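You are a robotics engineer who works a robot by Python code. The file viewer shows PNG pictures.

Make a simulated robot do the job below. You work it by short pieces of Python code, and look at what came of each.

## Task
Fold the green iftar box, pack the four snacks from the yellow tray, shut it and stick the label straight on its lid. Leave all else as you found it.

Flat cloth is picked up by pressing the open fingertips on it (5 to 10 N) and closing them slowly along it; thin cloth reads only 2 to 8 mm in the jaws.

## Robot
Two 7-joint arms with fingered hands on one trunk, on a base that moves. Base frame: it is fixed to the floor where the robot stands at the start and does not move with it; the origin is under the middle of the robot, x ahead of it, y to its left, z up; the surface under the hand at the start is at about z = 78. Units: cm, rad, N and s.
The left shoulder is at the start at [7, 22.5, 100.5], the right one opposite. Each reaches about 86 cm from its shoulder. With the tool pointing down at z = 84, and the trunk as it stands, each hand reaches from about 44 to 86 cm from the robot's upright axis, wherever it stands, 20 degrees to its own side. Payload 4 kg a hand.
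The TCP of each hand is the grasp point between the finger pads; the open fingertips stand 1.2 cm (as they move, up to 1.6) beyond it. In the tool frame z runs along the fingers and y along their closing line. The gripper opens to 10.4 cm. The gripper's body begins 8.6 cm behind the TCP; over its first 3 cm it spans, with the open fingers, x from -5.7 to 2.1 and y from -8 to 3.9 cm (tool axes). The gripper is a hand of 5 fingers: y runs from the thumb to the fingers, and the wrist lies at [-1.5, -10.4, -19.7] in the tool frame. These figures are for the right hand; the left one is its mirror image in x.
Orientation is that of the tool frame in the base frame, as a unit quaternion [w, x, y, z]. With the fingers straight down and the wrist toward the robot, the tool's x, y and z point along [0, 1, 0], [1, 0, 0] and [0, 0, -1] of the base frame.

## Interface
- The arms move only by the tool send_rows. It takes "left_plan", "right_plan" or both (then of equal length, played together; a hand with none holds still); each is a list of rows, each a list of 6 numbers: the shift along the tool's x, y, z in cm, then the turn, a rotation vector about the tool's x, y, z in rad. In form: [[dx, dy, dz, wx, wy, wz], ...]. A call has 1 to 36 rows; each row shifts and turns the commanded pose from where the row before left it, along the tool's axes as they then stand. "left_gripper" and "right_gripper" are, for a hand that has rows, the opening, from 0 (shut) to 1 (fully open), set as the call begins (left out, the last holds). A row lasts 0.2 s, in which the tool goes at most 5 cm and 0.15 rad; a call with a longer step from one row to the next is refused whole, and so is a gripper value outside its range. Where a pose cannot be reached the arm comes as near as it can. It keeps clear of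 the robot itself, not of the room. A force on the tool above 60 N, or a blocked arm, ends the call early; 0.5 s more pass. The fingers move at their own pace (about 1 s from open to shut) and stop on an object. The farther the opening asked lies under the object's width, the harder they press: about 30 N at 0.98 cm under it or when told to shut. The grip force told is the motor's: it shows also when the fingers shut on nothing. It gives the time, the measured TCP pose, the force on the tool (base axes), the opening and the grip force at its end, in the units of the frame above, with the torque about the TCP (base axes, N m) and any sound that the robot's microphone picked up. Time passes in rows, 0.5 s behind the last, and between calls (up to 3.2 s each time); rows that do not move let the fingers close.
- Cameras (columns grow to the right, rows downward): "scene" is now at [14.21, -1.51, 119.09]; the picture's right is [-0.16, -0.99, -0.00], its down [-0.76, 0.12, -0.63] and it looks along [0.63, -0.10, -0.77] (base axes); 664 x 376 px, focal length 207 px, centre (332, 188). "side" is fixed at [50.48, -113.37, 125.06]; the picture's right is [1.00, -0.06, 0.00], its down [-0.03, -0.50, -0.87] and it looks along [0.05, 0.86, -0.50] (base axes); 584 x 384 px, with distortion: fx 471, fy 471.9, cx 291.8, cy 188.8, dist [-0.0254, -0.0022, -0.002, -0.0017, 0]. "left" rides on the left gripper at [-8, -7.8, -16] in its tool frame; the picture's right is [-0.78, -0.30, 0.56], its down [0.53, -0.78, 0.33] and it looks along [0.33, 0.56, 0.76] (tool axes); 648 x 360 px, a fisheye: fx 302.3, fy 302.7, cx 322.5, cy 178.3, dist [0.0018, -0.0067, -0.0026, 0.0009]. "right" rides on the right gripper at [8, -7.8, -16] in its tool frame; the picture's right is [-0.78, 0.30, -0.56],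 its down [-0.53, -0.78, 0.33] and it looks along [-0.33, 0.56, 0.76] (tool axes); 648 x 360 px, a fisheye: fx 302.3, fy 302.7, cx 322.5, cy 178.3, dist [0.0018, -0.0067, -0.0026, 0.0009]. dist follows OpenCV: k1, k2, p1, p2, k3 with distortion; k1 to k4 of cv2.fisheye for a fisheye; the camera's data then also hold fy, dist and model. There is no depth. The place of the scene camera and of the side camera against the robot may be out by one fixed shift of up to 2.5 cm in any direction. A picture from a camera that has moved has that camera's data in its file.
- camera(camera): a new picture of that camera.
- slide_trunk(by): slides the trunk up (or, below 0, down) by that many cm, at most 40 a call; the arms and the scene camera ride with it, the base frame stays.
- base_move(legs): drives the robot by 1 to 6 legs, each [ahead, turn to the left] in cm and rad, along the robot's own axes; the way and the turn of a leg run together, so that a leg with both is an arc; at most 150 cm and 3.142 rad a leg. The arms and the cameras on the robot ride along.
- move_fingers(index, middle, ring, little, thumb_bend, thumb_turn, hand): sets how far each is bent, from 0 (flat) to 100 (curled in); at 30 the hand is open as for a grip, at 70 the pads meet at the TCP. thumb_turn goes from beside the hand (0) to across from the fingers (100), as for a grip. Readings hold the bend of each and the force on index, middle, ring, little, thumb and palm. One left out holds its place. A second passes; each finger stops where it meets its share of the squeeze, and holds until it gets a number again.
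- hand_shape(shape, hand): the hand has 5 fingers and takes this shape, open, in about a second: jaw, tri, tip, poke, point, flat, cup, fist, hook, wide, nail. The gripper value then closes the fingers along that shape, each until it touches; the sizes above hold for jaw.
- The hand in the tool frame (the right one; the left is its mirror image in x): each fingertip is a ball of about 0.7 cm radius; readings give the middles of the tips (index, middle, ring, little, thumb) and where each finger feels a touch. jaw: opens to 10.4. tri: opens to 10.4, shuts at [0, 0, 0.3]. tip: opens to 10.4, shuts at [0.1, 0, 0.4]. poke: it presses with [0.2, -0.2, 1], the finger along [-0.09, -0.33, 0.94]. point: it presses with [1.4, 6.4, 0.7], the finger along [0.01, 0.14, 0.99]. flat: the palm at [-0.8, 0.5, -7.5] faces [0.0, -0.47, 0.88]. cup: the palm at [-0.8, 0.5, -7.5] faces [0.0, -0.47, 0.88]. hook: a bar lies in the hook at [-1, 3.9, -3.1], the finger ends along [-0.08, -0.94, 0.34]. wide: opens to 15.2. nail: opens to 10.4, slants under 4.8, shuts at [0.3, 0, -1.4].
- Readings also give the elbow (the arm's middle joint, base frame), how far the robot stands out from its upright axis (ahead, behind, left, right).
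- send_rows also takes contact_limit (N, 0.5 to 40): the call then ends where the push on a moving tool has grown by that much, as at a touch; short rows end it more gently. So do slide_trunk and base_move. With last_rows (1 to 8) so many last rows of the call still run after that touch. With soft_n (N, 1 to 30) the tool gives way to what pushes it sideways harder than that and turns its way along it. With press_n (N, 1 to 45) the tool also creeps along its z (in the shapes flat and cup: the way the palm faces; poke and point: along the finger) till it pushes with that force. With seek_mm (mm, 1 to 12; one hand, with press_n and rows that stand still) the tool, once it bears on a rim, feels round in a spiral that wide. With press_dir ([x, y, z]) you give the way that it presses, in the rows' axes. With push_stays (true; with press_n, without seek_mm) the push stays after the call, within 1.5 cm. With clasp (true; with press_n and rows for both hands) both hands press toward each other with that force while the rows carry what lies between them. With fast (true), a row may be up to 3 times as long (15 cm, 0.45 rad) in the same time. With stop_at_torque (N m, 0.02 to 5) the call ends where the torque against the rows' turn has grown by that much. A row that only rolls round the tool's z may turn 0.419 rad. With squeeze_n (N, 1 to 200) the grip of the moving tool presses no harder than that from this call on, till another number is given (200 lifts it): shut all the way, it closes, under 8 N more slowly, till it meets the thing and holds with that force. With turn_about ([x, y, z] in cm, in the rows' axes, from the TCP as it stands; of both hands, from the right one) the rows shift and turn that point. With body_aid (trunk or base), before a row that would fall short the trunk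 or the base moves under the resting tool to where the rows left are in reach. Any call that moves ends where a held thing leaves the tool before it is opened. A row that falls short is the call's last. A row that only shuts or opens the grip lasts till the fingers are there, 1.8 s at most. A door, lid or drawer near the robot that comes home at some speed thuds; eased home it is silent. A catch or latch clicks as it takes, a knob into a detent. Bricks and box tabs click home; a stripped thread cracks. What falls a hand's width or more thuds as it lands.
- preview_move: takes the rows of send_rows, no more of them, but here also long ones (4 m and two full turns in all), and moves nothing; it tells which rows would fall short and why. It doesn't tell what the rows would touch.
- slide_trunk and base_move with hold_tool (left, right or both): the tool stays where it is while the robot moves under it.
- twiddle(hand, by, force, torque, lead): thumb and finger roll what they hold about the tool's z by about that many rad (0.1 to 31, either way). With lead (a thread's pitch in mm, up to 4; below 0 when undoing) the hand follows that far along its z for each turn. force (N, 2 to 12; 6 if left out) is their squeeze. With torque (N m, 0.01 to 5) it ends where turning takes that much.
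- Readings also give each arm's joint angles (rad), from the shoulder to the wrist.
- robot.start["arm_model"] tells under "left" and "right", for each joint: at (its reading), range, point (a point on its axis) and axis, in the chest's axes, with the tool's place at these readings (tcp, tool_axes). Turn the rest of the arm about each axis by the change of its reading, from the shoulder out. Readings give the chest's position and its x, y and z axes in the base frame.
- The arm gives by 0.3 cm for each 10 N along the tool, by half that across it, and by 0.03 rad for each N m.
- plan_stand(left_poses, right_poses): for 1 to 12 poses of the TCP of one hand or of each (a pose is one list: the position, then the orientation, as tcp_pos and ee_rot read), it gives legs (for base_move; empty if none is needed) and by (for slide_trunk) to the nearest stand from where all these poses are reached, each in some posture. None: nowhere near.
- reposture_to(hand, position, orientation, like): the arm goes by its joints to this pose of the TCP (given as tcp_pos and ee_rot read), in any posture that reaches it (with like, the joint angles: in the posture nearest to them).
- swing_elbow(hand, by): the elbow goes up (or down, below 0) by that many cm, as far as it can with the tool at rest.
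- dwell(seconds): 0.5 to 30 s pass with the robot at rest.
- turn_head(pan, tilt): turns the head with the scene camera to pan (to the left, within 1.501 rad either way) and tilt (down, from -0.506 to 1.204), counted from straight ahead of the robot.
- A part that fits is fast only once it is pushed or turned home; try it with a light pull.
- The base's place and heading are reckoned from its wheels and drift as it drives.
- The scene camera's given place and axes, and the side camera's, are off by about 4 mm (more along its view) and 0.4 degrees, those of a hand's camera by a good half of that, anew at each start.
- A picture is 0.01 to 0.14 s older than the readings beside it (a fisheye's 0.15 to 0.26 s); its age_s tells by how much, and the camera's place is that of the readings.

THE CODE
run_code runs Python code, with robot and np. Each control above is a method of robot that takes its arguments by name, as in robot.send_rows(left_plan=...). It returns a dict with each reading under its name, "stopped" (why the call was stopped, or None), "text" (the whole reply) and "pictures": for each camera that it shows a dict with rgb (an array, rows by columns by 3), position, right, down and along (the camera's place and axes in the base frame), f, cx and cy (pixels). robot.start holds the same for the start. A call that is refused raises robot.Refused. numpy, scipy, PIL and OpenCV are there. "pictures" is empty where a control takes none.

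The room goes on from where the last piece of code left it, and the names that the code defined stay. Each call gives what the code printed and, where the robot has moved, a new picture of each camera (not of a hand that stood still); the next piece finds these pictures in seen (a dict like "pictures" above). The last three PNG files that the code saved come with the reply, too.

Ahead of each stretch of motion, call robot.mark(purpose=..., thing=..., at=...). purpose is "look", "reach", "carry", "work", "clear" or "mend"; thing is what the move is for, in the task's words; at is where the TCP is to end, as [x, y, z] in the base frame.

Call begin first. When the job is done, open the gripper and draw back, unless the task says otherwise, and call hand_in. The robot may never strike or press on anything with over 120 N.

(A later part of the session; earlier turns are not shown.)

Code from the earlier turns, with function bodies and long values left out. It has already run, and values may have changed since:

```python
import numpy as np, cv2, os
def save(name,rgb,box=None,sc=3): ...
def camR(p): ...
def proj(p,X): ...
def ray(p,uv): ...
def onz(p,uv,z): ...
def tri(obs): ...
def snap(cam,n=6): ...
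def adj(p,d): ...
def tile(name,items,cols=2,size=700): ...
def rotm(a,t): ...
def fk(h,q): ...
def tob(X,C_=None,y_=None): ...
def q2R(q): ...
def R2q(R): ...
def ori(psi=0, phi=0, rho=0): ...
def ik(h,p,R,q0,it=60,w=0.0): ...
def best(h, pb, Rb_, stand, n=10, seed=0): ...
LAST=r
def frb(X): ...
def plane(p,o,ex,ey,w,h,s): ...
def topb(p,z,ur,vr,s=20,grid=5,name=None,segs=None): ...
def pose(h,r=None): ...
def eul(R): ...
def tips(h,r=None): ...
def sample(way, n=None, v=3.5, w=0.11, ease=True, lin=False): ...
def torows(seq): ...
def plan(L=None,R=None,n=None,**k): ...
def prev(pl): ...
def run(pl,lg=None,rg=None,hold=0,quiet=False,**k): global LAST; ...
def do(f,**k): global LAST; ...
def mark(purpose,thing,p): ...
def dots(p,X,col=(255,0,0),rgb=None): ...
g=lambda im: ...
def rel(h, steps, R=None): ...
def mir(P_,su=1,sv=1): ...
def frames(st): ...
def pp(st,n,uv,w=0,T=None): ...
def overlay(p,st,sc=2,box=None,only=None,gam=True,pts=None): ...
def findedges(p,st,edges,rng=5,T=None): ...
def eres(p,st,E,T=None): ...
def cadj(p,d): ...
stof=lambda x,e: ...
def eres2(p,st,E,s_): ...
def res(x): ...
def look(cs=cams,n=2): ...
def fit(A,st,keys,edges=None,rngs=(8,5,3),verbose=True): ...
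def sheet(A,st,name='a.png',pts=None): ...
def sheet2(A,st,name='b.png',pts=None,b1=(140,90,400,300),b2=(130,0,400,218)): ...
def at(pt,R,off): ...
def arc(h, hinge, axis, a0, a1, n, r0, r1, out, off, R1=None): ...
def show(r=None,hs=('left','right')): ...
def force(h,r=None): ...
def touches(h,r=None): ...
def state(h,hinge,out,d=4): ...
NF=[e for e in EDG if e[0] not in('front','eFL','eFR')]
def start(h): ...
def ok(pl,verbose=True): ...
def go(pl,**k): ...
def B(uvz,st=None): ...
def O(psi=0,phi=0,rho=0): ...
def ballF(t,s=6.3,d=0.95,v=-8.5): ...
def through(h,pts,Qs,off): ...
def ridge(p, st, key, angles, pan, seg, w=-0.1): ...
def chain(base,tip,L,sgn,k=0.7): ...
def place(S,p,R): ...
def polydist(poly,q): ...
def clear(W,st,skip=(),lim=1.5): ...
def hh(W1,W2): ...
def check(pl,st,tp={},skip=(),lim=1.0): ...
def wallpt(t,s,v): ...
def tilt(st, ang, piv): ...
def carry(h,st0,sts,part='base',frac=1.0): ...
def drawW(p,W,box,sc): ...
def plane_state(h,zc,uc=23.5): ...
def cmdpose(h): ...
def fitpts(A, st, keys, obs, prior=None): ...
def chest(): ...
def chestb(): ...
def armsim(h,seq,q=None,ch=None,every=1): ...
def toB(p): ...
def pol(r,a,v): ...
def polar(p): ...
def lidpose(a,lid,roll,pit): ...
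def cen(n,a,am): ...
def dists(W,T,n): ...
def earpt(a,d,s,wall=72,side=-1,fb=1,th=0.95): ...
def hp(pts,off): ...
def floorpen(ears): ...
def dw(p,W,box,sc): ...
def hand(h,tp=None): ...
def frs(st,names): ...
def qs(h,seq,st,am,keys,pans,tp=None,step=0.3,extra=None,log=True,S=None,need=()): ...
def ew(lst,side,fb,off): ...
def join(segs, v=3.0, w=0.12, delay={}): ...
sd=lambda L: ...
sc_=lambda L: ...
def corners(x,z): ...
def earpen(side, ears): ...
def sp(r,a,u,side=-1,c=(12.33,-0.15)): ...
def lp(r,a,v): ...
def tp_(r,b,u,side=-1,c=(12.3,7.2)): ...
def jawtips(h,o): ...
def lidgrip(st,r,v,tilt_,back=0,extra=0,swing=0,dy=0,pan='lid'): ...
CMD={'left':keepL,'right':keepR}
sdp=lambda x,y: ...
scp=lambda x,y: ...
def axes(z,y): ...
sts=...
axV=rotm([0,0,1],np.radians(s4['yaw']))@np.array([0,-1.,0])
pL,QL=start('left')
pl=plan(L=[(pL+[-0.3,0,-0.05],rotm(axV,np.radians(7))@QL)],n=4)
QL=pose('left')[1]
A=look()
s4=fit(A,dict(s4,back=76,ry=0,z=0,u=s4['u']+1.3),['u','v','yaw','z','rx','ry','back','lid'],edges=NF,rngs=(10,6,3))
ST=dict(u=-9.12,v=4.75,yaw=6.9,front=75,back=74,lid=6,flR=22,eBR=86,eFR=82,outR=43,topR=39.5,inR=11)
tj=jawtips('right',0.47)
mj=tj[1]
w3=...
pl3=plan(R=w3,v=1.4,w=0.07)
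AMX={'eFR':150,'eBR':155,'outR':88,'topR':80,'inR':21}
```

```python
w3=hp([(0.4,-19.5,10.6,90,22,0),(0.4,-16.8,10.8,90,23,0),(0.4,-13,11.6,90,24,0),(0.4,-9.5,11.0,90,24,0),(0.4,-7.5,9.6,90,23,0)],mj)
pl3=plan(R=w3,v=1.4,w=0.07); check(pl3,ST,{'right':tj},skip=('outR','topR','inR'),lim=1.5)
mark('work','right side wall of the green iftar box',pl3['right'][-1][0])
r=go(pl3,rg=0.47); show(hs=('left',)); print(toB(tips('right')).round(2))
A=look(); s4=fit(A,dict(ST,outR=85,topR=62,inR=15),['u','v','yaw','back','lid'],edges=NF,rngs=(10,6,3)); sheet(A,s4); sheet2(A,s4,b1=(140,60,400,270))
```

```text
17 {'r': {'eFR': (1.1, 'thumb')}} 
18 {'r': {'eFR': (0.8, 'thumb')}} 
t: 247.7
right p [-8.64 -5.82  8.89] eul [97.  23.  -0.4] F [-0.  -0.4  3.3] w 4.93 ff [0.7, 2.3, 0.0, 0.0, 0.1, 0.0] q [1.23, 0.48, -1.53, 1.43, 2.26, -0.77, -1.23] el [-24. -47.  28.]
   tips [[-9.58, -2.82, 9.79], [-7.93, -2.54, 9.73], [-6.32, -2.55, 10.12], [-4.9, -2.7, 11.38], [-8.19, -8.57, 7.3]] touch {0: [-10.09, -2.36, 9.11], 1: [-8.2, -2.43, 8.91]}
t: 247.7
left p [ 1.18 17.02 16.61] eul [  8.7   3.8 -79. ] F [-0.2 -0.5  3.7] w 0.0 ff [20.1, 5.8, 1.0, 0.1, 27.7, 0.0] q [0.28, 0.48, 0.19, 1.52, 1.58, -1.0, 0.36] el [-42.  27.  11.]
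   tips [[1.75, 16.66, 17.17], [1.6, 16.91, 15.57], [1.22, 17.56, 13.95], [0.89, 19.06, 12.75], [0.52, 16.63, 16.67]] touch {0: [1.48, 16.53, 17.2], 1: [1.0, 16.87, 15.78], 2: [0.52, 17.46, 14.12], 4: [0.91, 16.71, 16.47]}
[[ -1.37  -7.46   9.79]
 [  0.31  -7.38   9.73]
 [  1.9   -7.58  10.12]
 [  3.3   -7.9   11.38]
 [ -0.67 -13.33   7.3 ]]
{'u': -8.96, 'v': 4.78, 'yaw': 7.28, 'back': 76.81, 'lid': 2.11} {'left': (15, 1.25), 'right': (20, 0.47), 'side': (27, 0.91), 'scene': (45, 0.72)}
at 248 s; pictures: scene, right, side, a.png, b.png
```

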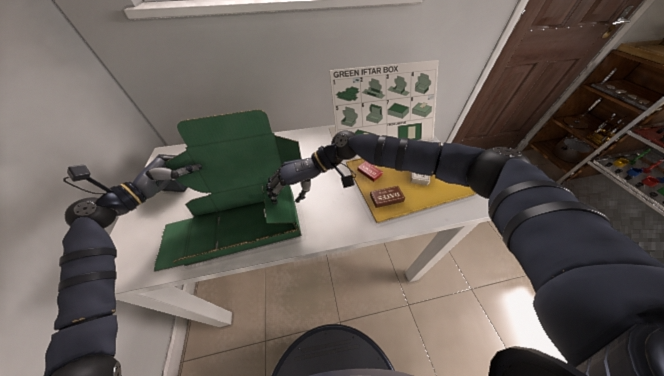

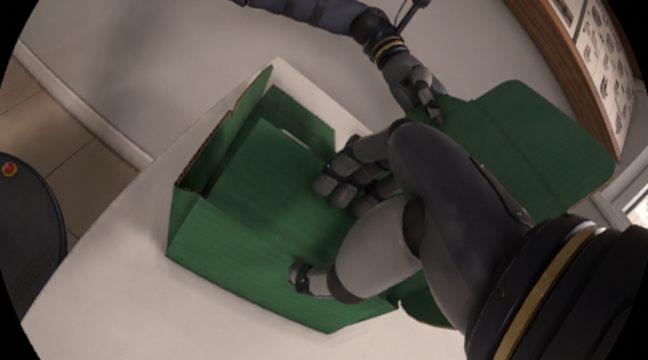

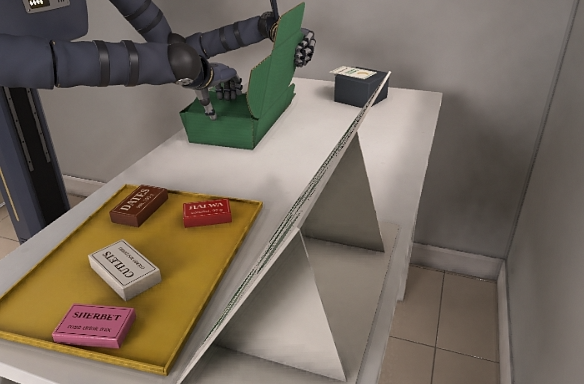

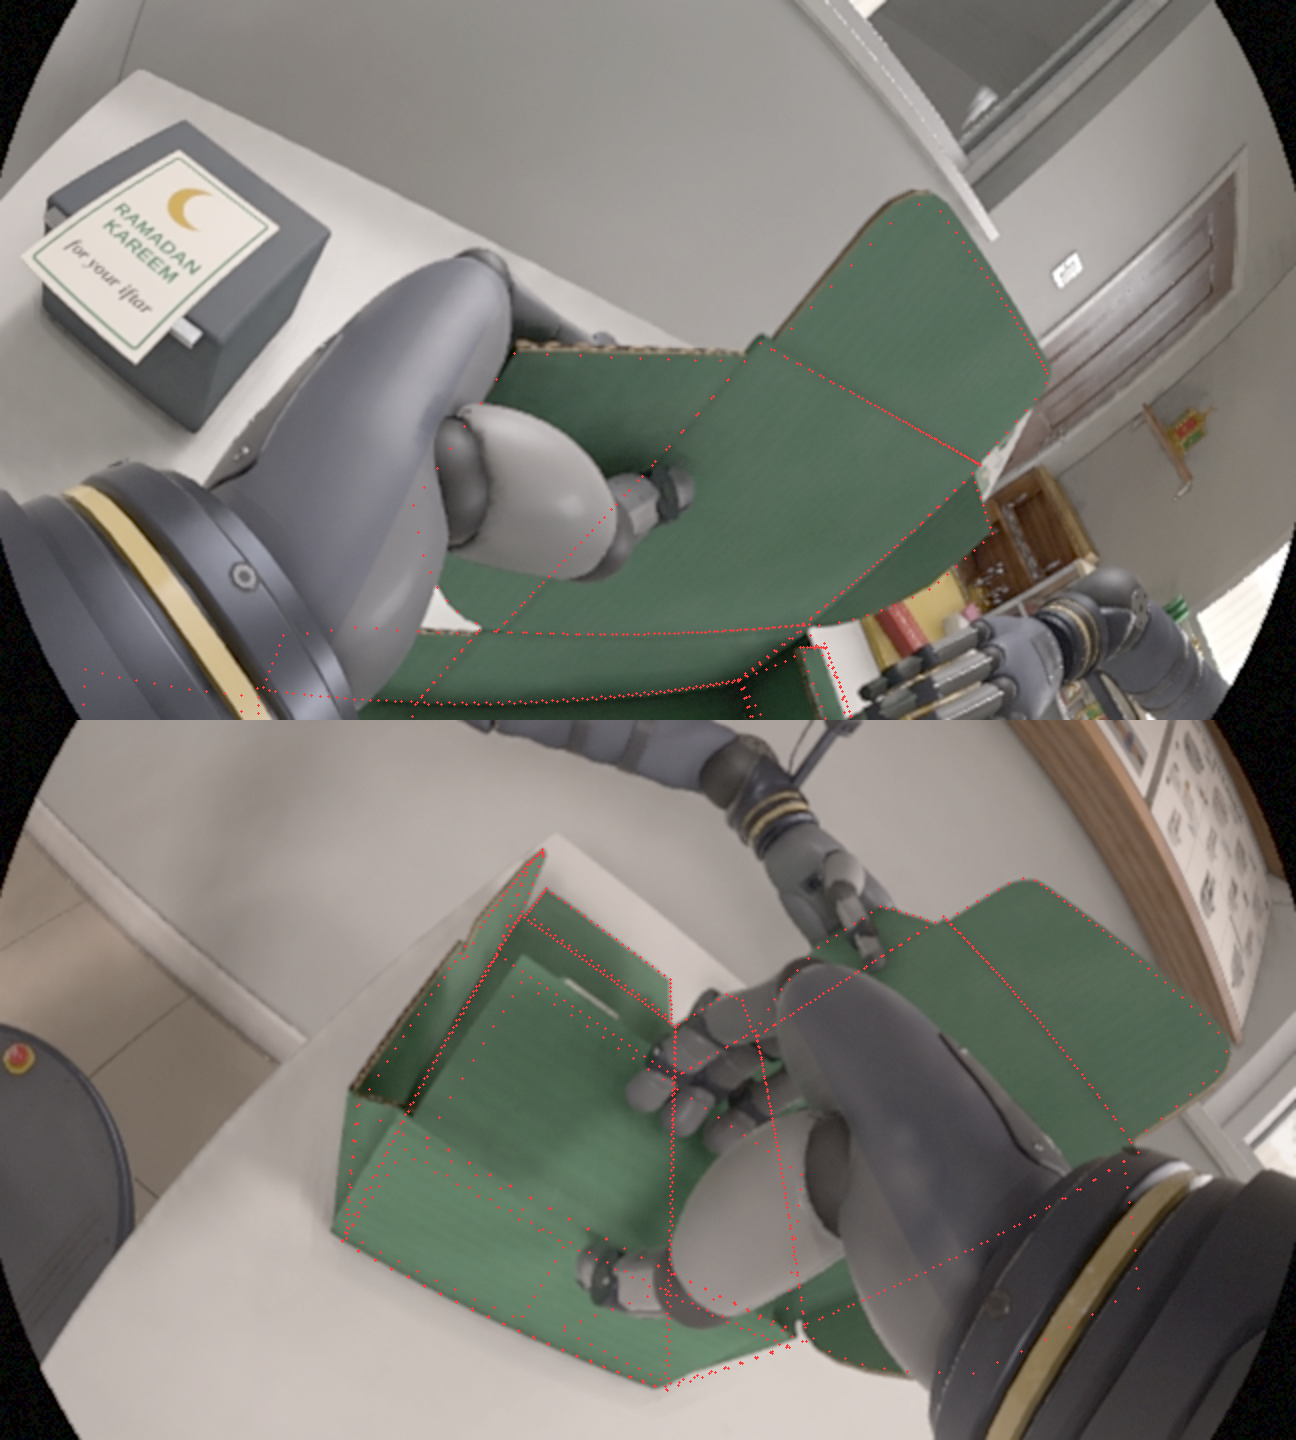

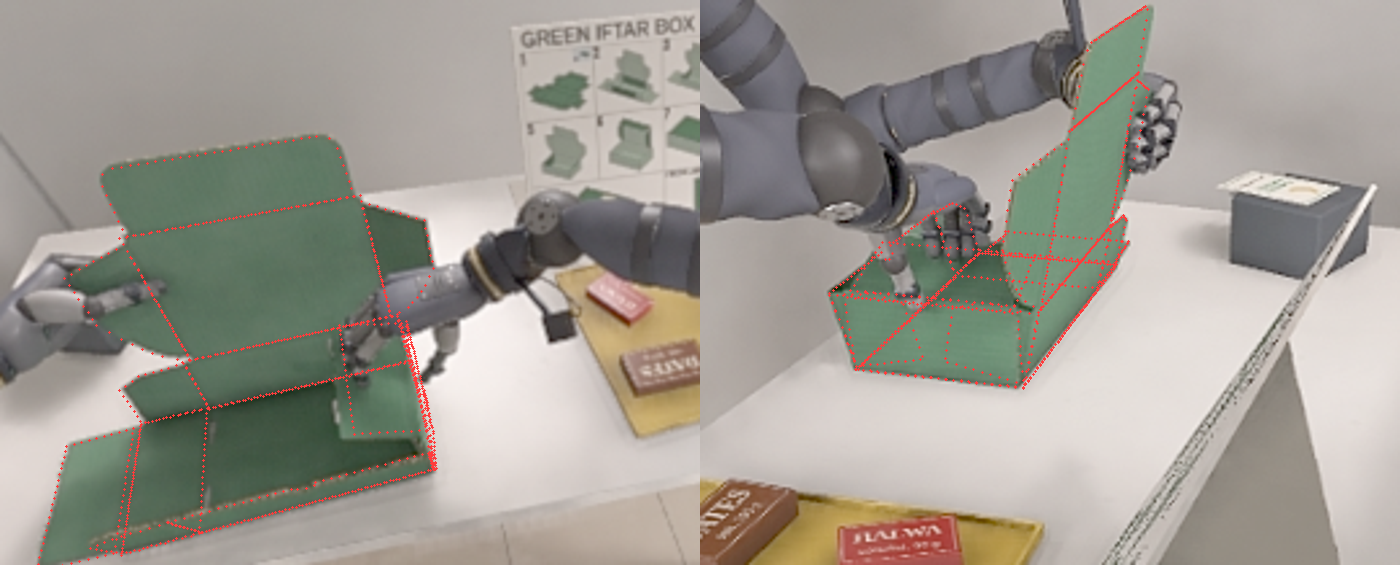

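```python
ST=dict(ST,u=-9.03,v=4.77,yaw=7.1,back=75.5,lid=4,outR=91,topR=54,inR=14)
CMD['left']=None; pL,QL=start('left'); r_,a_,v_=polar(pose('left')[0]); print(r_,a_,v_,pL-pose('left')[0])
axV=rotm([0,0,1],np.radians(ST['yaw']))@np.array([0,-1.,0]); hg=B([7.96,0,-0.15])
da=90.3-a_
pl={'left':[(pL,QL)]+[(hg+rotm(axV,np.radians(da*t))@(pL-hg),rotm(axV,np.radians(3*t))@QL) for t in (0.12,0.35,0.62,0.86,1)]}
mark('work','back wall of the green iftar box',pl['left'][-1][0])
r=go(pl,lg=0.0); show(hs=('right',))
A=look(); s4=fit(A,dict(ST,back=88),['u','v','yaw','back','lid'],edges=NF,rngs=(10,6,3)); sheet(A,s4); sheet2(A,s4,b1=(140,60,400,270))
```

```text
17.16067019599549 77.59454590940484 10.889213128575694 [ 0.08652793 -0.107651   -0.33947846]
t: 249.2
left p [-2.35 16.39 17.06] eul [ -9.2  22.  -79. ] F [1.8 4.7 8.7] w 0.0 ff [16.6, 6.9, 3.9, 3.1, 28.4, 0.0] q [0.16, 0.46, 0.26, 1.66, 1.62, -0.98, 0.33] el [-46.  27.  10.]
   tips [[-1.83, 15.92, 17.65], [-1.82, 16.32, 15.89], [-1.97, 16.88, 14.3], [-2.23, 18.42, 13.19], [-3.11, 16.01, 16.98]] touch {0: [-2.33, 15.96, 17.65], 1: [-2.36, 16.22, 15.91], 2: [-2.33, 16.93, 14.36], 3: [-2.65, 18.3, 13.17], 4: [-2.58, 15.99, 17.02]}
t: 249.2
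right p [-8.62 -5.81  8.82] eul [96.8 23.  -0.4] F [ 0.1 -1.5  0.8] w 4.79 ff [0.0, 2.3, 0.0, 0.1, 0.0, 0.0] q [1.23, 0.48, -1.53, 1.43, 2.26, -0.77, -1.23] el [-24. -47.  28.]
   tips [[-9.56, -2.89, 9.67], [-7.88, -2.76, 9.64], [-6.29, -2.54, 10.05], [-4.87, -2.69, 11.3], [-8.16, -8.56, 7.23]] touch {1: [-8.13, -2.58, 8.83]}
{'u': -8.98, 'v': 4.75, 'yaw': 7.32, 'back': 88.47, 'lid': 4.13} {'left': (4, 0.97), 'right': (25, 0.92), 'side': (20, 0.79), 'scene': (43, 0.85)}
at 249 s; pictures: scene, left, side, a.png, b.png
```

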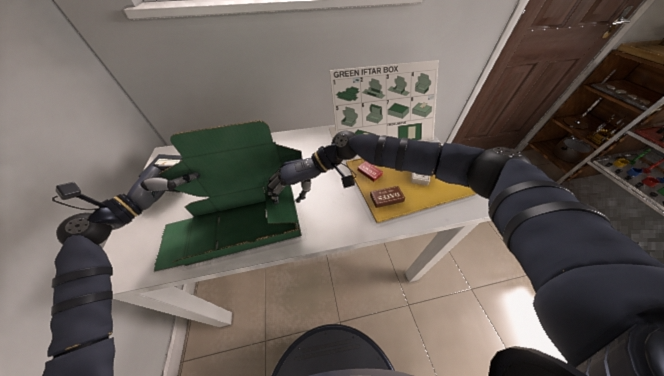

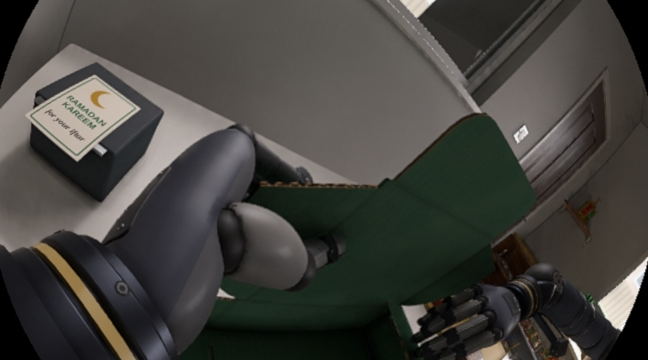

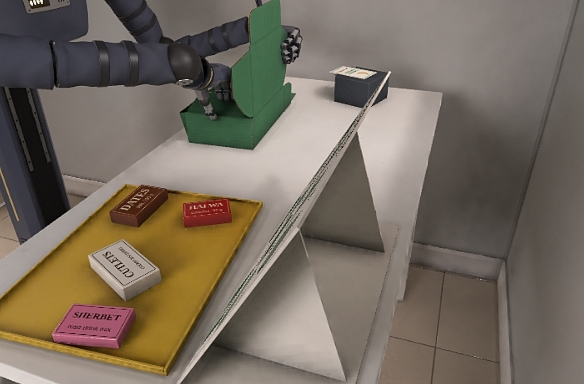

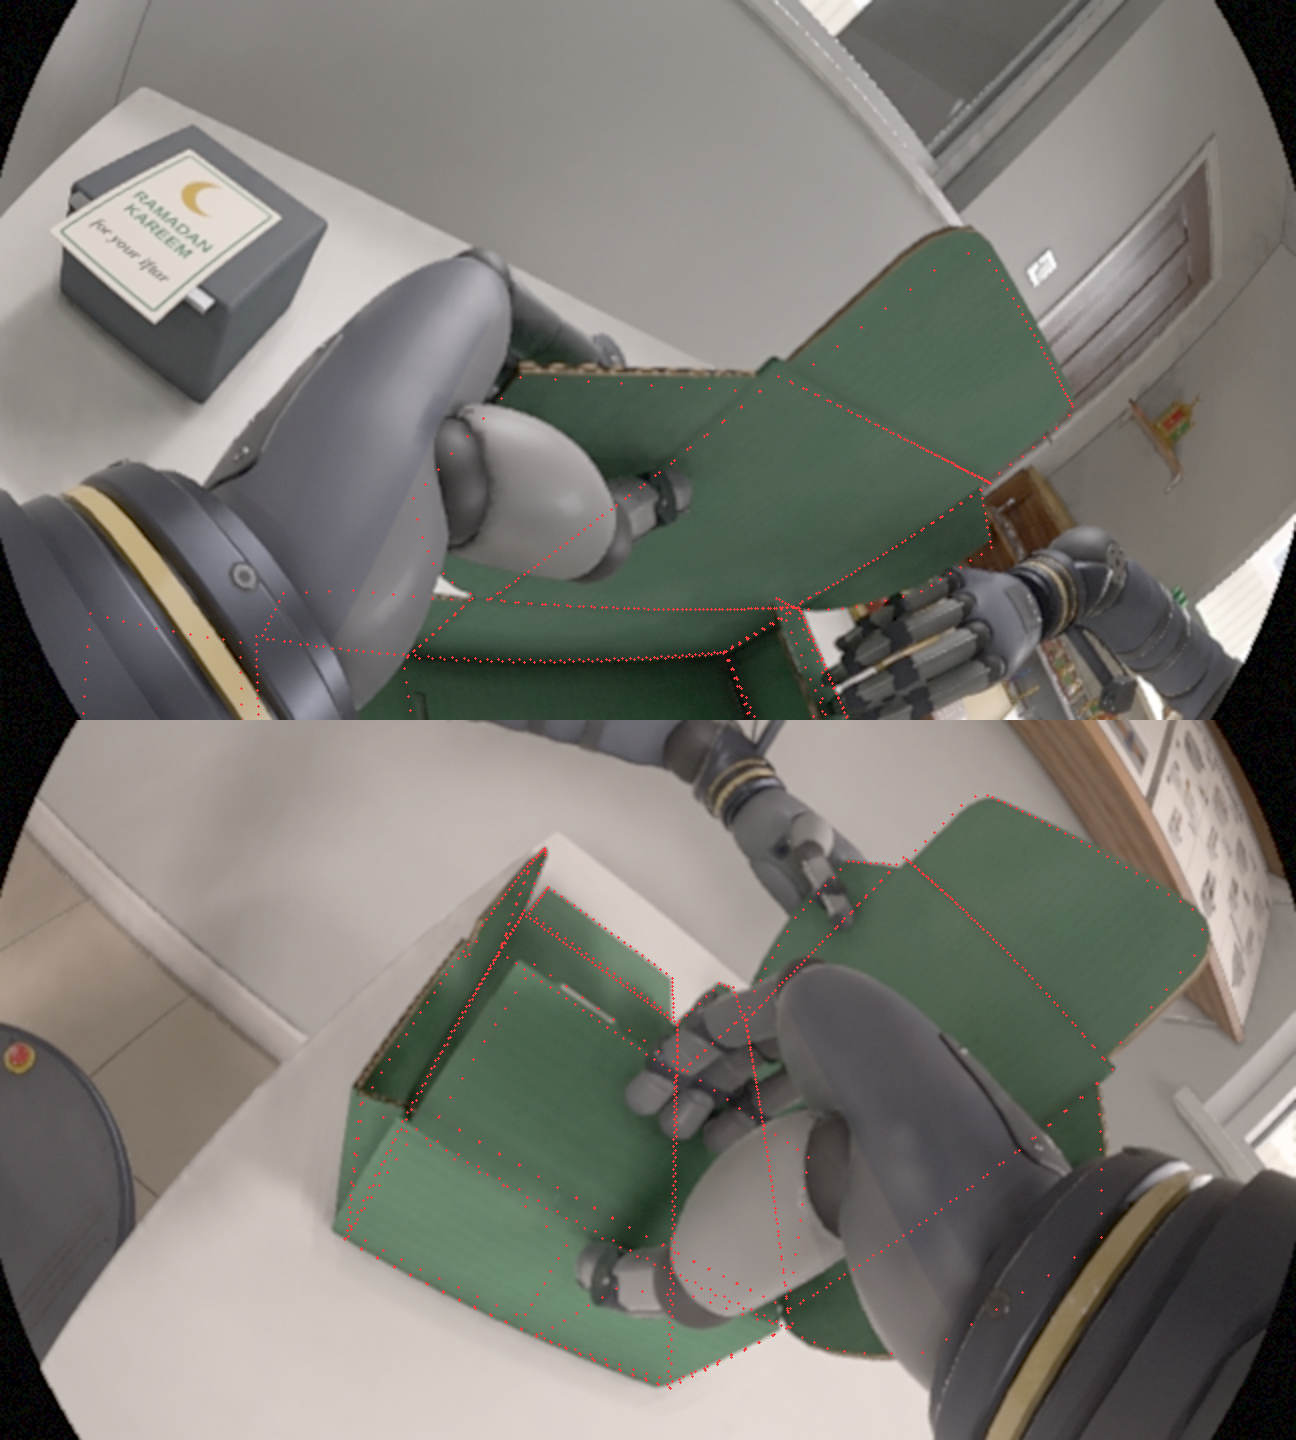

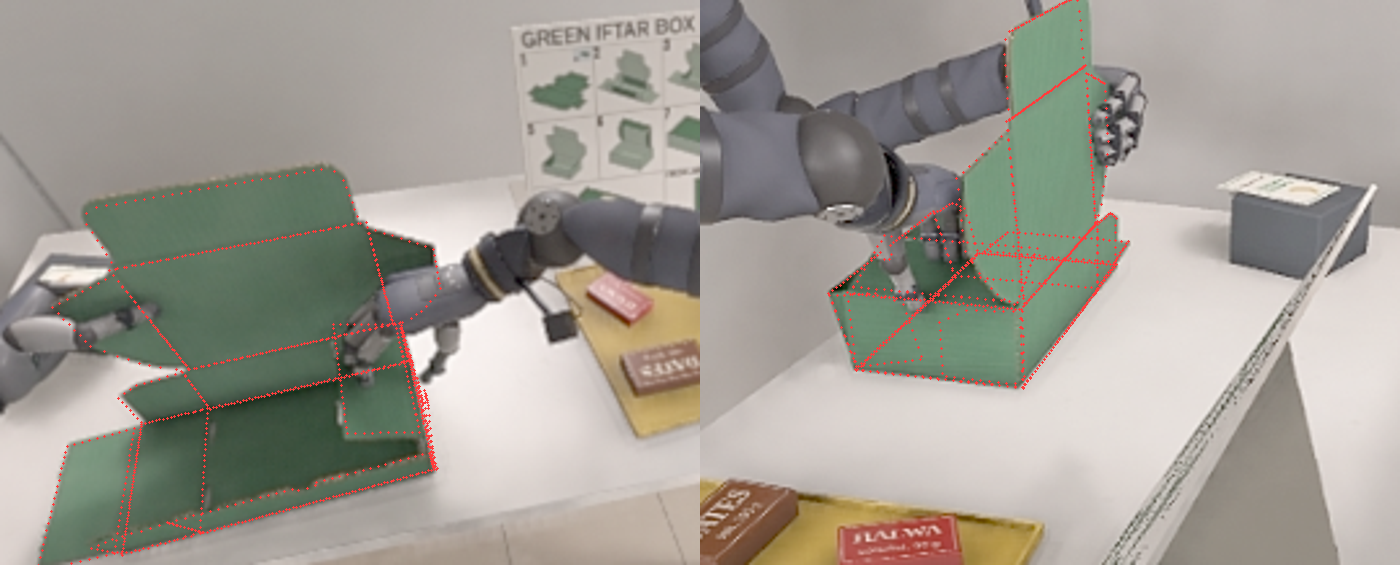

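```python
ST=dict(ST,u=-9.1,v=4.75,yaw=7.2,back=88.5,lid=4)
tj=np.array(LAST['right_fingertips']); th_=tj[4]; print(toB(tips('right')).round(2))
w4=hp([(-0.75,-13.25,5.9,90,19,0),(-0.75,-13.3,4.7,90,11,0),(-0.75,-13.45,3.3,90,2,0)],th_)
pl4=plan(R=w4,v=0.8,w=0.06); print([toB(p+Q@tj[1]).round(1).tolist() for p,Q in pl4['right']]); check(pl4,ST,skip=('outR','topR','inR','eFR','eBR'),lim=1.0)
mark('work','right inner wall of the green iftar box',pl4['right'][-1][0])
r=go(pl4); show(hs=('left',)); print(toB(tips('right')).round(2))
A=look(); s4=dict(ST,outR=88,topR=90,inR=45); sheet(A,s4); sheet2(A,s4,b1=(140,60,400,270))
```

```text
[[ -1.41  -7.52   9.67]
 [  0.27  -7.6    9.64]
 [  1.88  -7.58  10.05]
 [  3.27  -7.91  11.3 ]
 [ -0.74 -13.32   7.23]]
[[0.3, -7.6, 9.6], [0.3, -7.5, 9.0], [0.3, -7.4, 8.3], [0.2, -7.3, 7.4], [0.2, -7.2, 6.5], [0.2, -7.2, 5.6], [0.2, -7.2, 4.8], [0.2, -7.2, 4.1], [0.2, -7.2, 3.5]]
1 {'r': {'flR': (0.3, 'palm')}} 
2 {'r': {'flR': (0.4, 'palm')}} 
3 {'r': {'flR': (0.3, 'palm')}} 
4 {'r': {'flR': (0.2, 'palm')}} 
5 {'r': {'flR': (0.4, 'palm')}} 
6 {'r': {'flR': (0.6, 'palm')}} 
7 {'r': {'flR': (0.8, 'palm')}} 
8 {'r': {'flR': (1.0, 'palm')}} 
t: 251.4
right p [-8.58 -5.43  3.75] eul [97.2  1.5 -0.2] F [-0.3  0.9  1. ] w 4.87 ff [0.6, 1.1, 0.0, 0.0, 0.1, 0.0] q [1.41, 0.31, -1.81, 1.37, 2.01, -0.75, -0.9] el [-21. -42.  33.]
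   tips [[-9.7, -2.29, 3.4], [-7.87, -2.04, 3.36], [-6.3, -1.91, 3.81], [-4.93, -1.58, 5.09], [-8.08, -8.56, 3.28]] touch {0: [-9.58, -2.83, 3.07], 1: [-7.97, -2.4, 2.71]}
t: 251.4
left p [-2.32 16.56 17.  ] eul [-10.   22.9 -79. ] F [1.  2.  7.8] w 0.0 ff [17.5, 5.6, 3.1, 2.5, 27.5, 0.0] q [0.15, 0.45, 0.26, 1.66, 1.62, -0.98, 0.31] el [-46.  27.  10.]
   tips [[-1.8, 16.09, 17.59], [-1.78, 16.48, 15.83], [-1.87, 17.13, 14.17], [-2.31, 18.66, 13.16], [-3.03, 16.13, 16.9]] touch {0: [-2.33, 16.16, 17.59], 1: [-2.27, 16.32, 15.81], 2: [-2.49, 17.02, 14.24], 3: [-2.71, 18.53, 13.08], 4: [-2.69, 16.2, 16.92]}
[[ -1.48  -6.91   3.4 ]
 [  0.37  -6.89   3.36]
 [  1.95  -6.96   3.81]
 [  3.34  -6.8    5.09]
 [ -0.65 -13.33   3.28]]
at 251 s; pictures: scene, right, side, a.png, b.png
```

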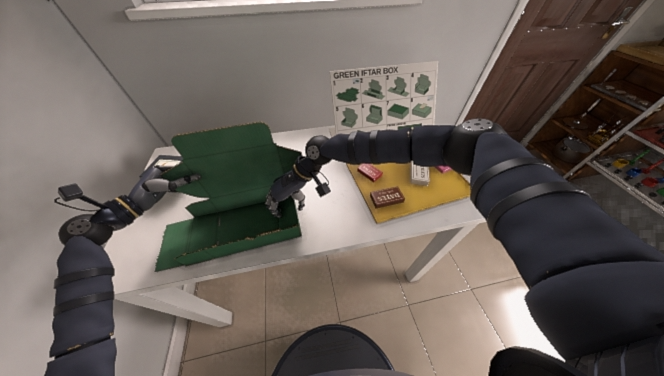

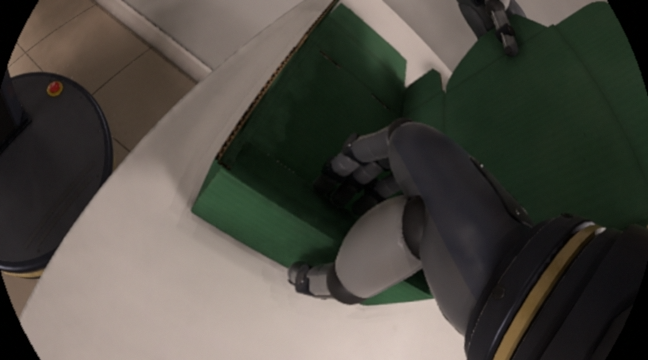

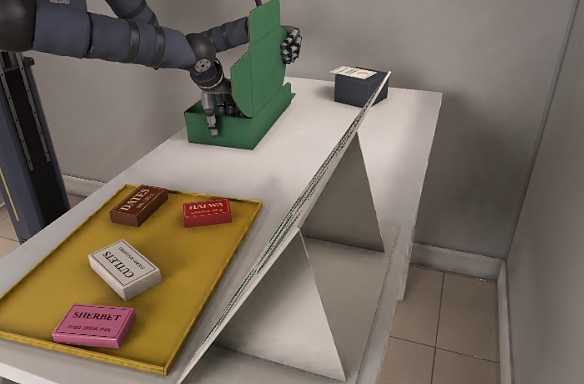

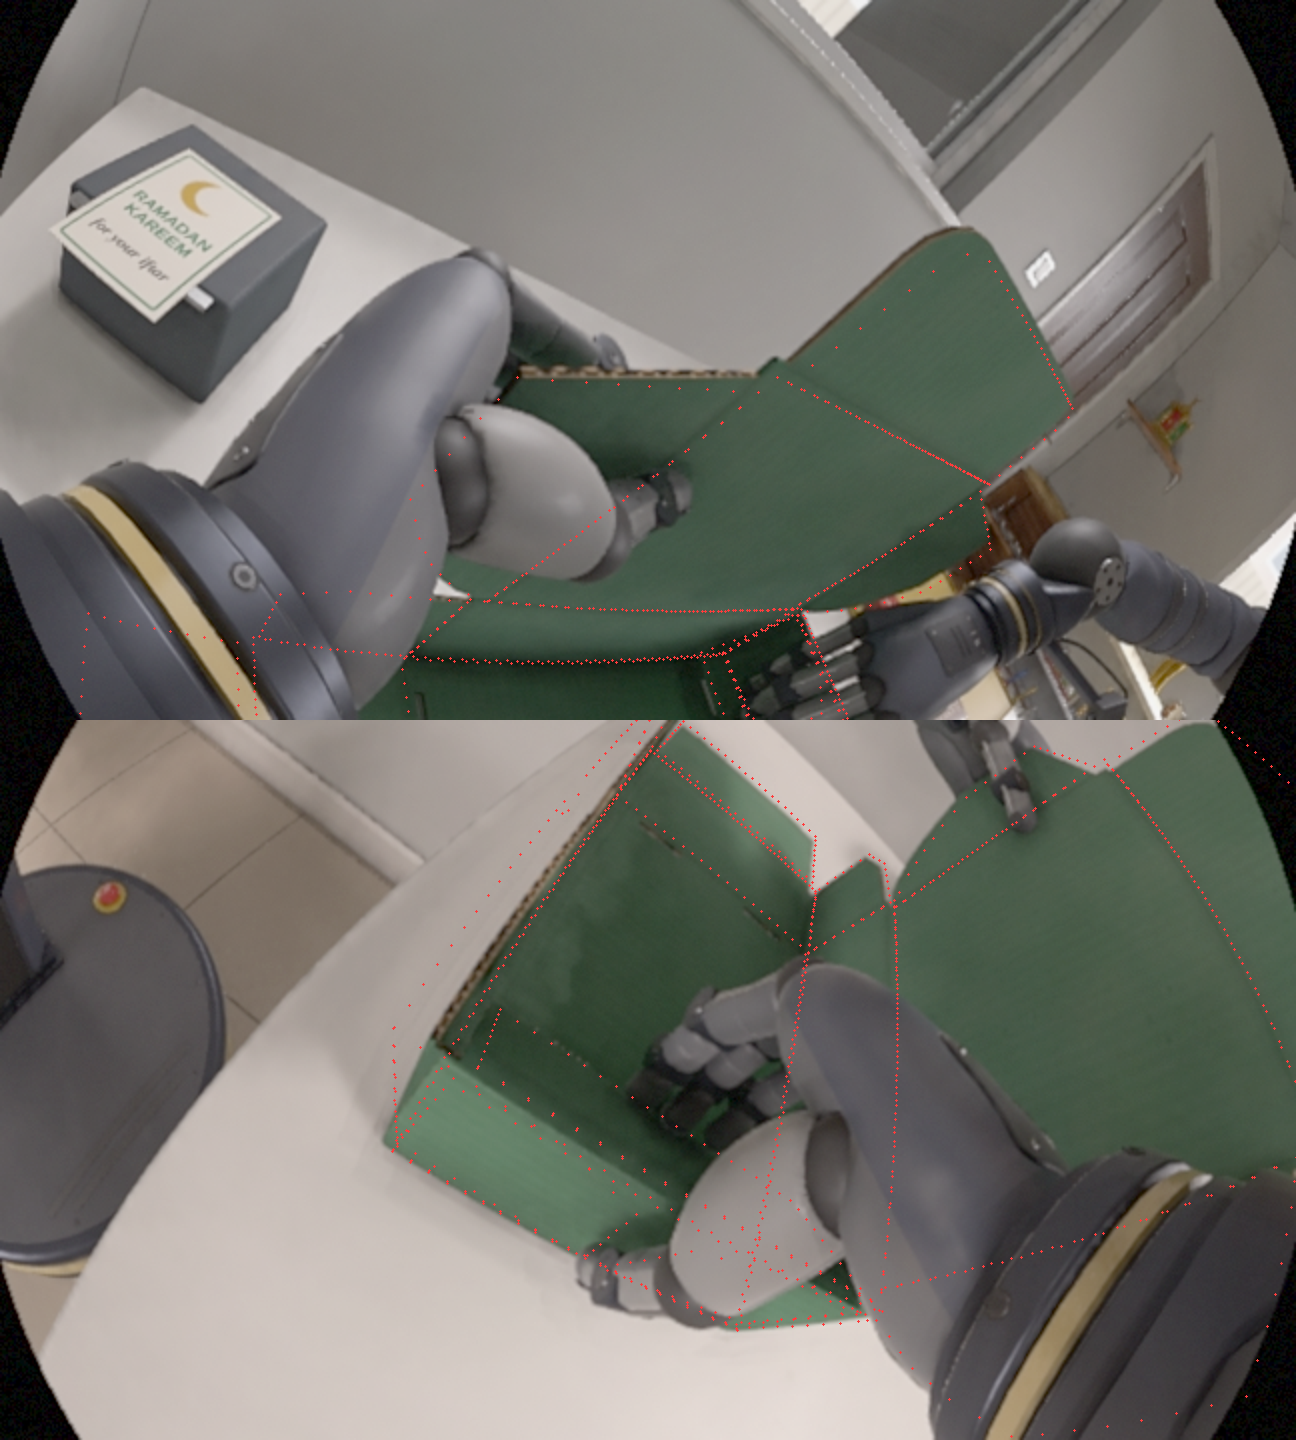

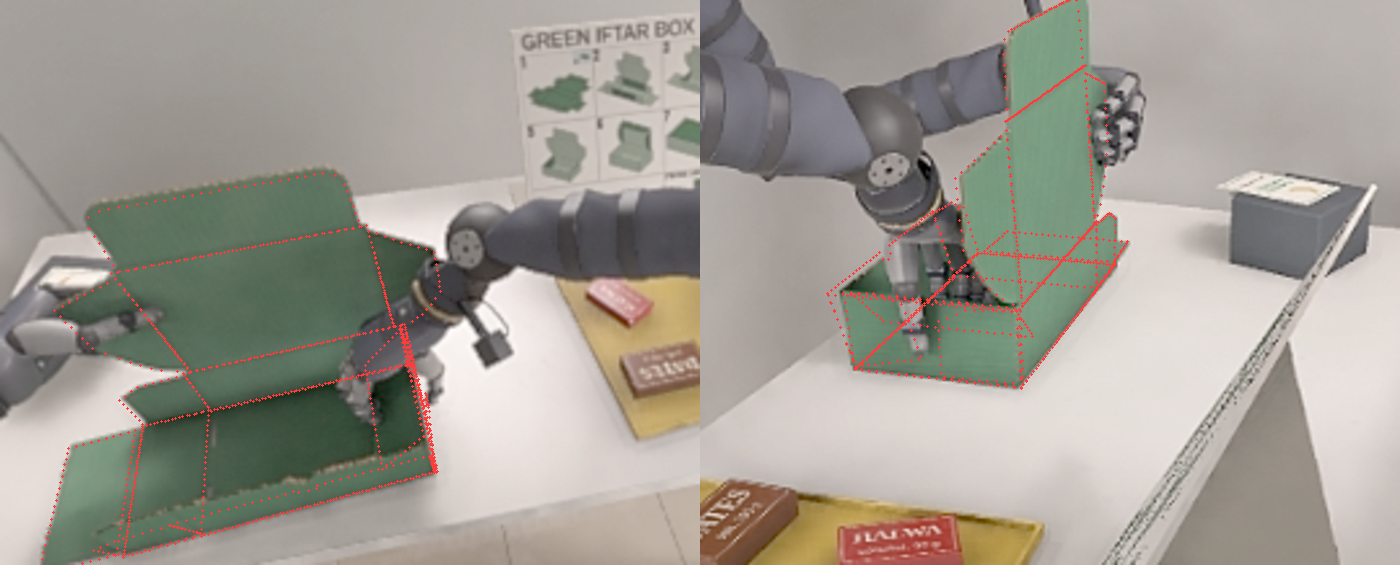

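```python
Rz=rotm([0,0,1],np.radians(ST['yaw']))
pl=rel('right',[Rz@np.array(d) for d in [(0,-0.9,-0.25),(0,-0.65,-0.25),(0,-0.3,-0.1),(0,0,0),(0,0,0),(0,0,0)]])
r=go(pl,rg=0.0,squeeze_n=12); show(hs=('left',)); print(toB(tips('right')).round(2))
A=look(); s4=dict(ST,front=88,outR=90,topR=90,inR=90,eFR=90,eBR=90); sheet(A,s4); sheet2(A,s4,b1=(140,60,400,270))
```

```text
t: 253.1
right p [-8.36 -7.34  3.17] eul [97.2  1.4 -0.3] F [0.  2.7 0.7] w 3.37 ff [0.3, 1.1, 0.6, 0.2, 0.0, 0.1] q [1.39, 0.35, -1.8, 1.38, 2.0, -0.76, -0.94] el [-22. -43.  33.]
   tips [[-9.4, -4.09, 2.85], [-7.68, -3.96, 2.8], [-5.9, -4.0, 3.25], [-4.4, -4.36, 4.46], [-8.21, -8.81, 2.88]] touch {0: [-9.31, -4.59, 2.5], 1: [-7.58, -4.38, 2.53], 2: [-5.93, -4.35, 3.0]}
t: 253.1
left p [-2.42 16.3  17.05] eul [ -9.2  22.  -79. ] F [ 0.9 -0.8  8.7] w 0.0 ff [17.3, 5.4, 2.8, 1.6, 26.5, 0.0] q [0.15, 0.45, 0.25, 1.66, 1.62, -0.98, 0.32] el [-46.  27.  10.]
   tips [[-1.9, 15.83, 17.64], [-1.89, 16.23, 15.88], [-1.98, 16.88, 14.22], [-2.42, 18.41, 13.22], [-3.13, 15.87, 16.96]] touch {0: [-2.38, 15.89, 17.56], 1: [-2.45, 16.09, 15.9], 2: [-2.57, 16.79, 14.34], 3: [-2.94, 18.24, 13.19], 4: [-2.72, 15.97, 16.96]}
[[ -1.4   -8.74   2.85]
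 [  0.32  -8.82   2.8 ]
 [  2.07  -9.08   3.25]
 [  3.52  -9.63   4.46]
 [ -0.82 -13.57   2.88]]
at 253 s; pictures: scene, right, side, a.png, b.png
```

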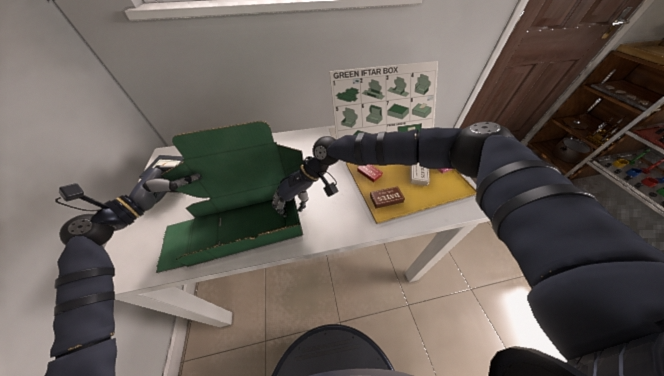

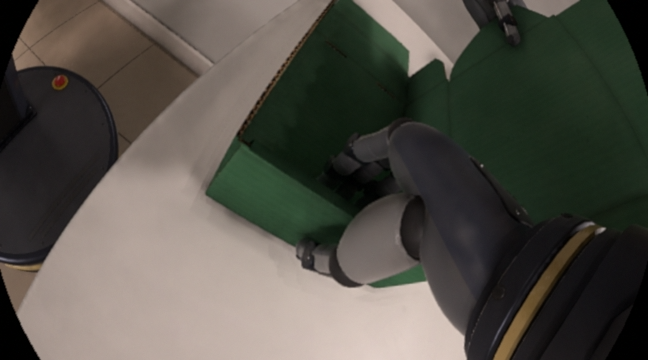

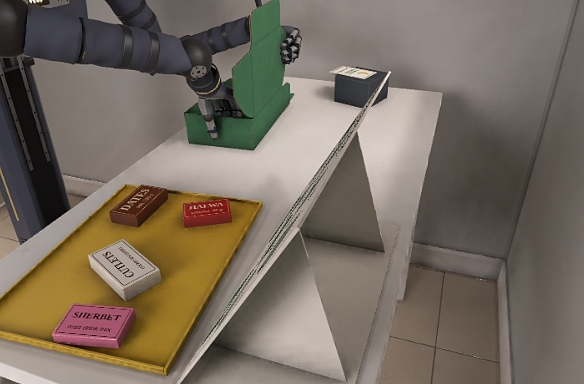

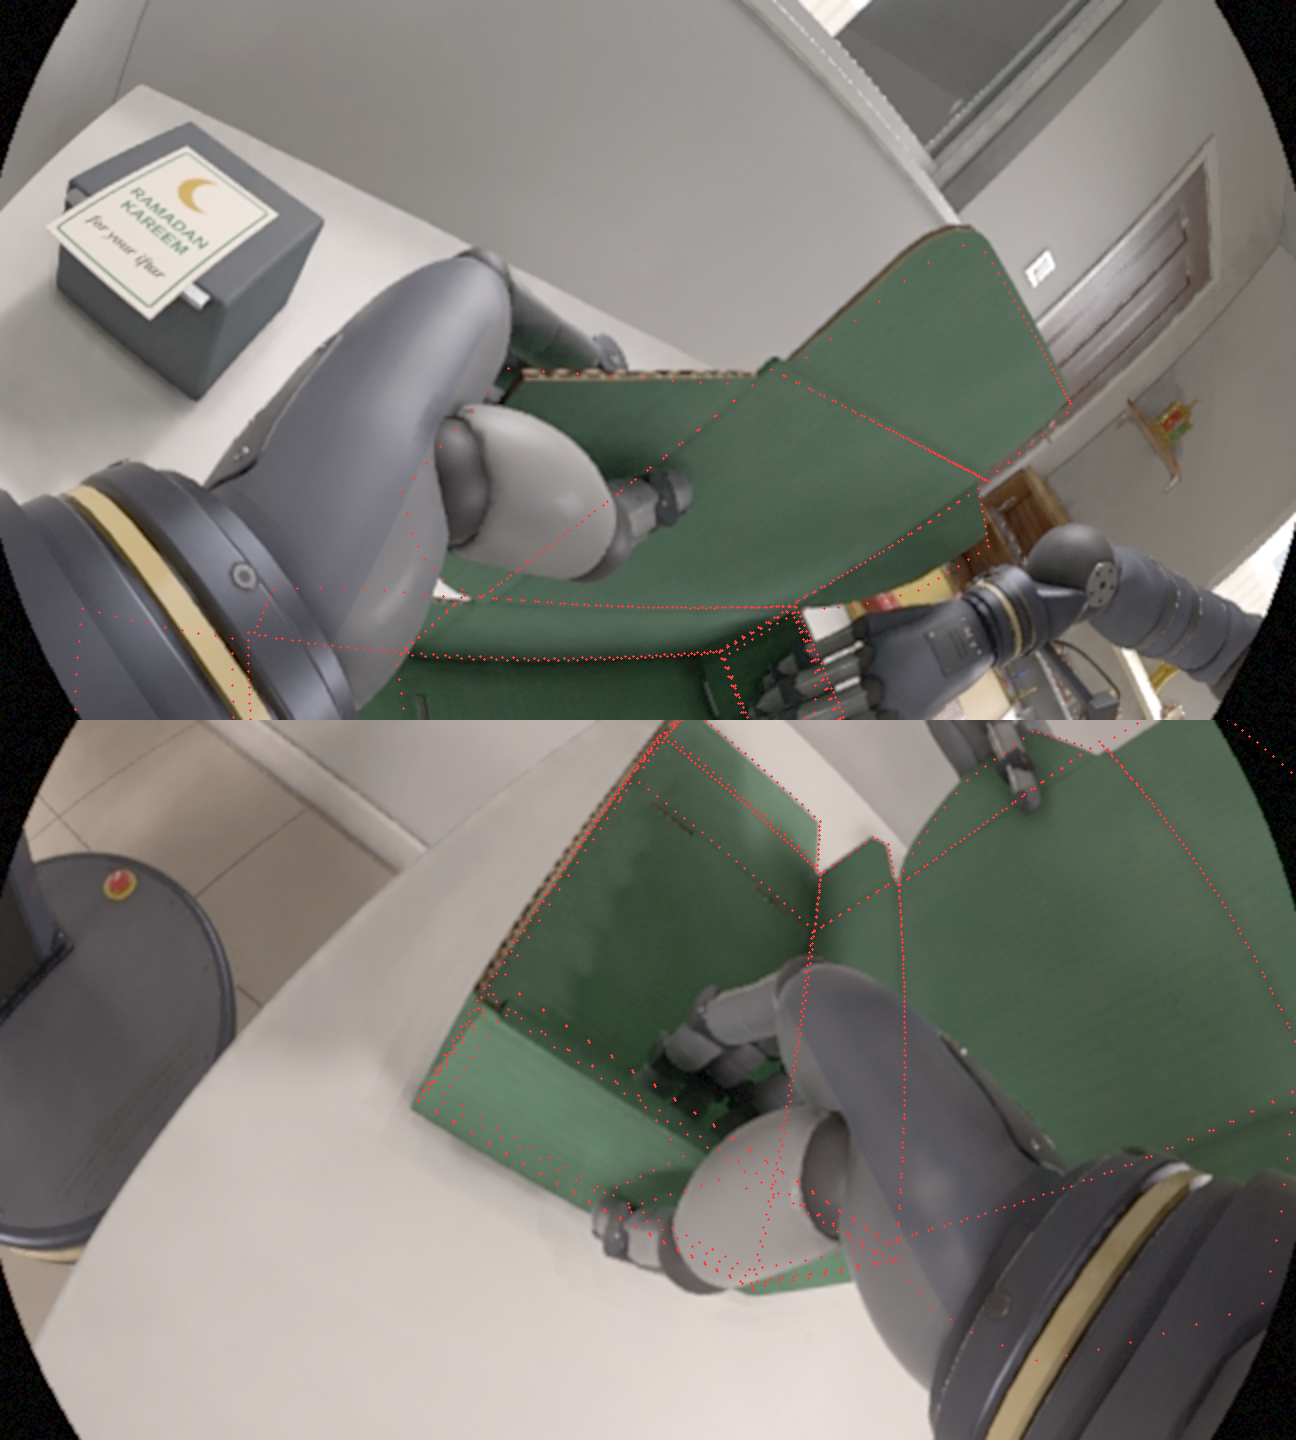

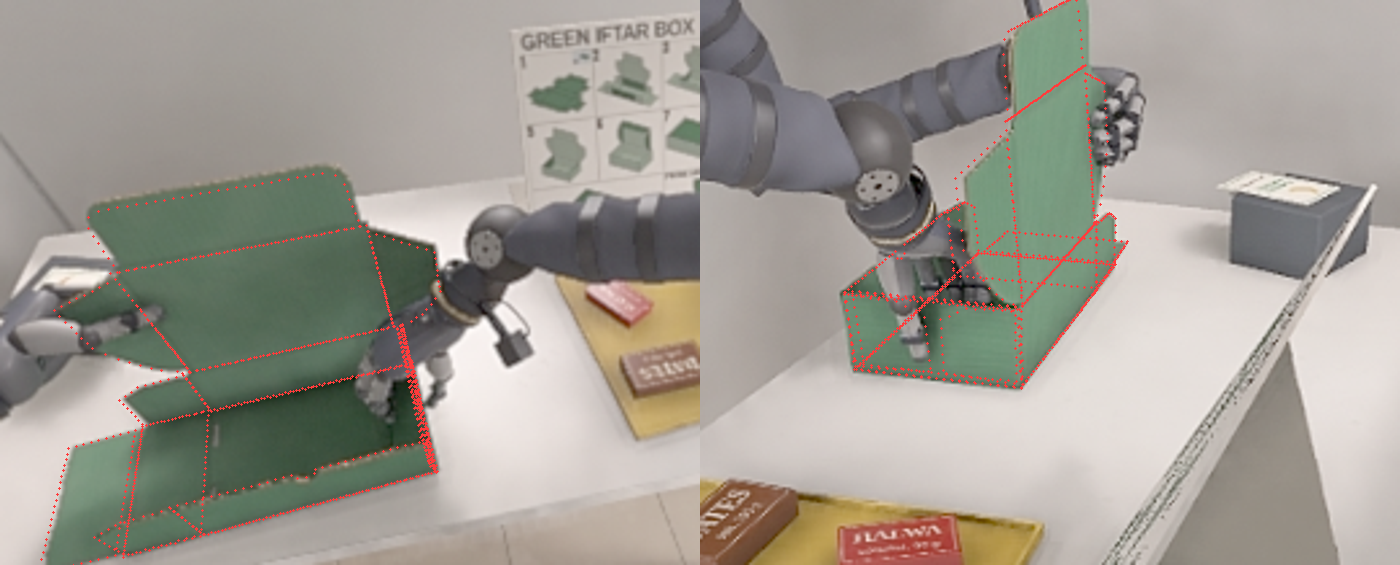

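```python
r=run(rel('right',[(0,0,0)]*2),rg=0.0,squeeze_n=20); show(hs=('left',)); print(toB(tips('right')).round(2))
A=look(); s4=fit(A,s4,['u','v','yaw','back','lid'],edges=NF,rngs=(6,3)); sheet(A,s4); sheet2(A,s4,b1=(140,60,400,270))
```

```text
t: 254.0
right p [-8.38 -7.67  2.92] eul [97.1  1.3 -0. ] F [-0.2 -2.2  0.3] w 2.83 ff [6.1, 2.7, 1.2, 0.0, 14.7, 0.1] q [1.39, 0.35, -1.8, 1.38, 2.0, -0.76, -0.94] el [-22. -43.  33.]
   tips [[-9.32, -5.06, 2.72], [-7.63, -4.77, 2.69], [-6.04, -4.64, 2.98], [-4.39, -4.49, 4.19], [-8.4, -8.4, 2.8]] touch {0: [-9.29, -5.42, 2.57], 1: [-7.51, -5.32, 2.54], 2: [-6.01, -5.3, 2.9], 4: [-8.5, -7.91, 2.77]}
t: 254.0
left p [-2.4  16.35 17.05] eul [ -9.2  22.  -79. ] F [1.1 0.7 8.5] w 0.0 ff [17.4, 5.6, 2.9, 2.2, 26.9, 0.0] q [0.15, 0.45, 0.26, 1.66, 1.62, -0.98, 0.32] el [-46.  27.  10.]
   tips [[-1.87, 15.87, 17.64], [-1.86, 16.27, 15.88], [-1.96, 16.92, 14.22], [-2.4, 18.46, 13.22], [-3.11, 15.92, 16.96]] touch {0: [-2.29, 15.96, 17.57], 1: [-2.39, 16.16, 15.83], 2: [-2.45, 16.85, 14.29], 3: [-2.89, 18.33, 13.13], 4: [-2.73, 15.98, 17.0]}
[[ -1.45  -9.7    2.72]
 [  0.27  -9.63   2.69]
 [  1.86  -9.7    2.98]
 [  3.52  -9.76   4.19]
 [ -0.95 -13.14   2.8 ]]
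{'u': -8.73, 'v': 4.48, 'yaw': 8.21, 'back': 91.71, 'lid': -0.51} {'left': (3, 0.27), 'right': (22, 1.16), 'side': (23, 1.02), 'scene': (40, 0.85)}
at 254 s; pictures: scene, right, side, a.png, b.png
```

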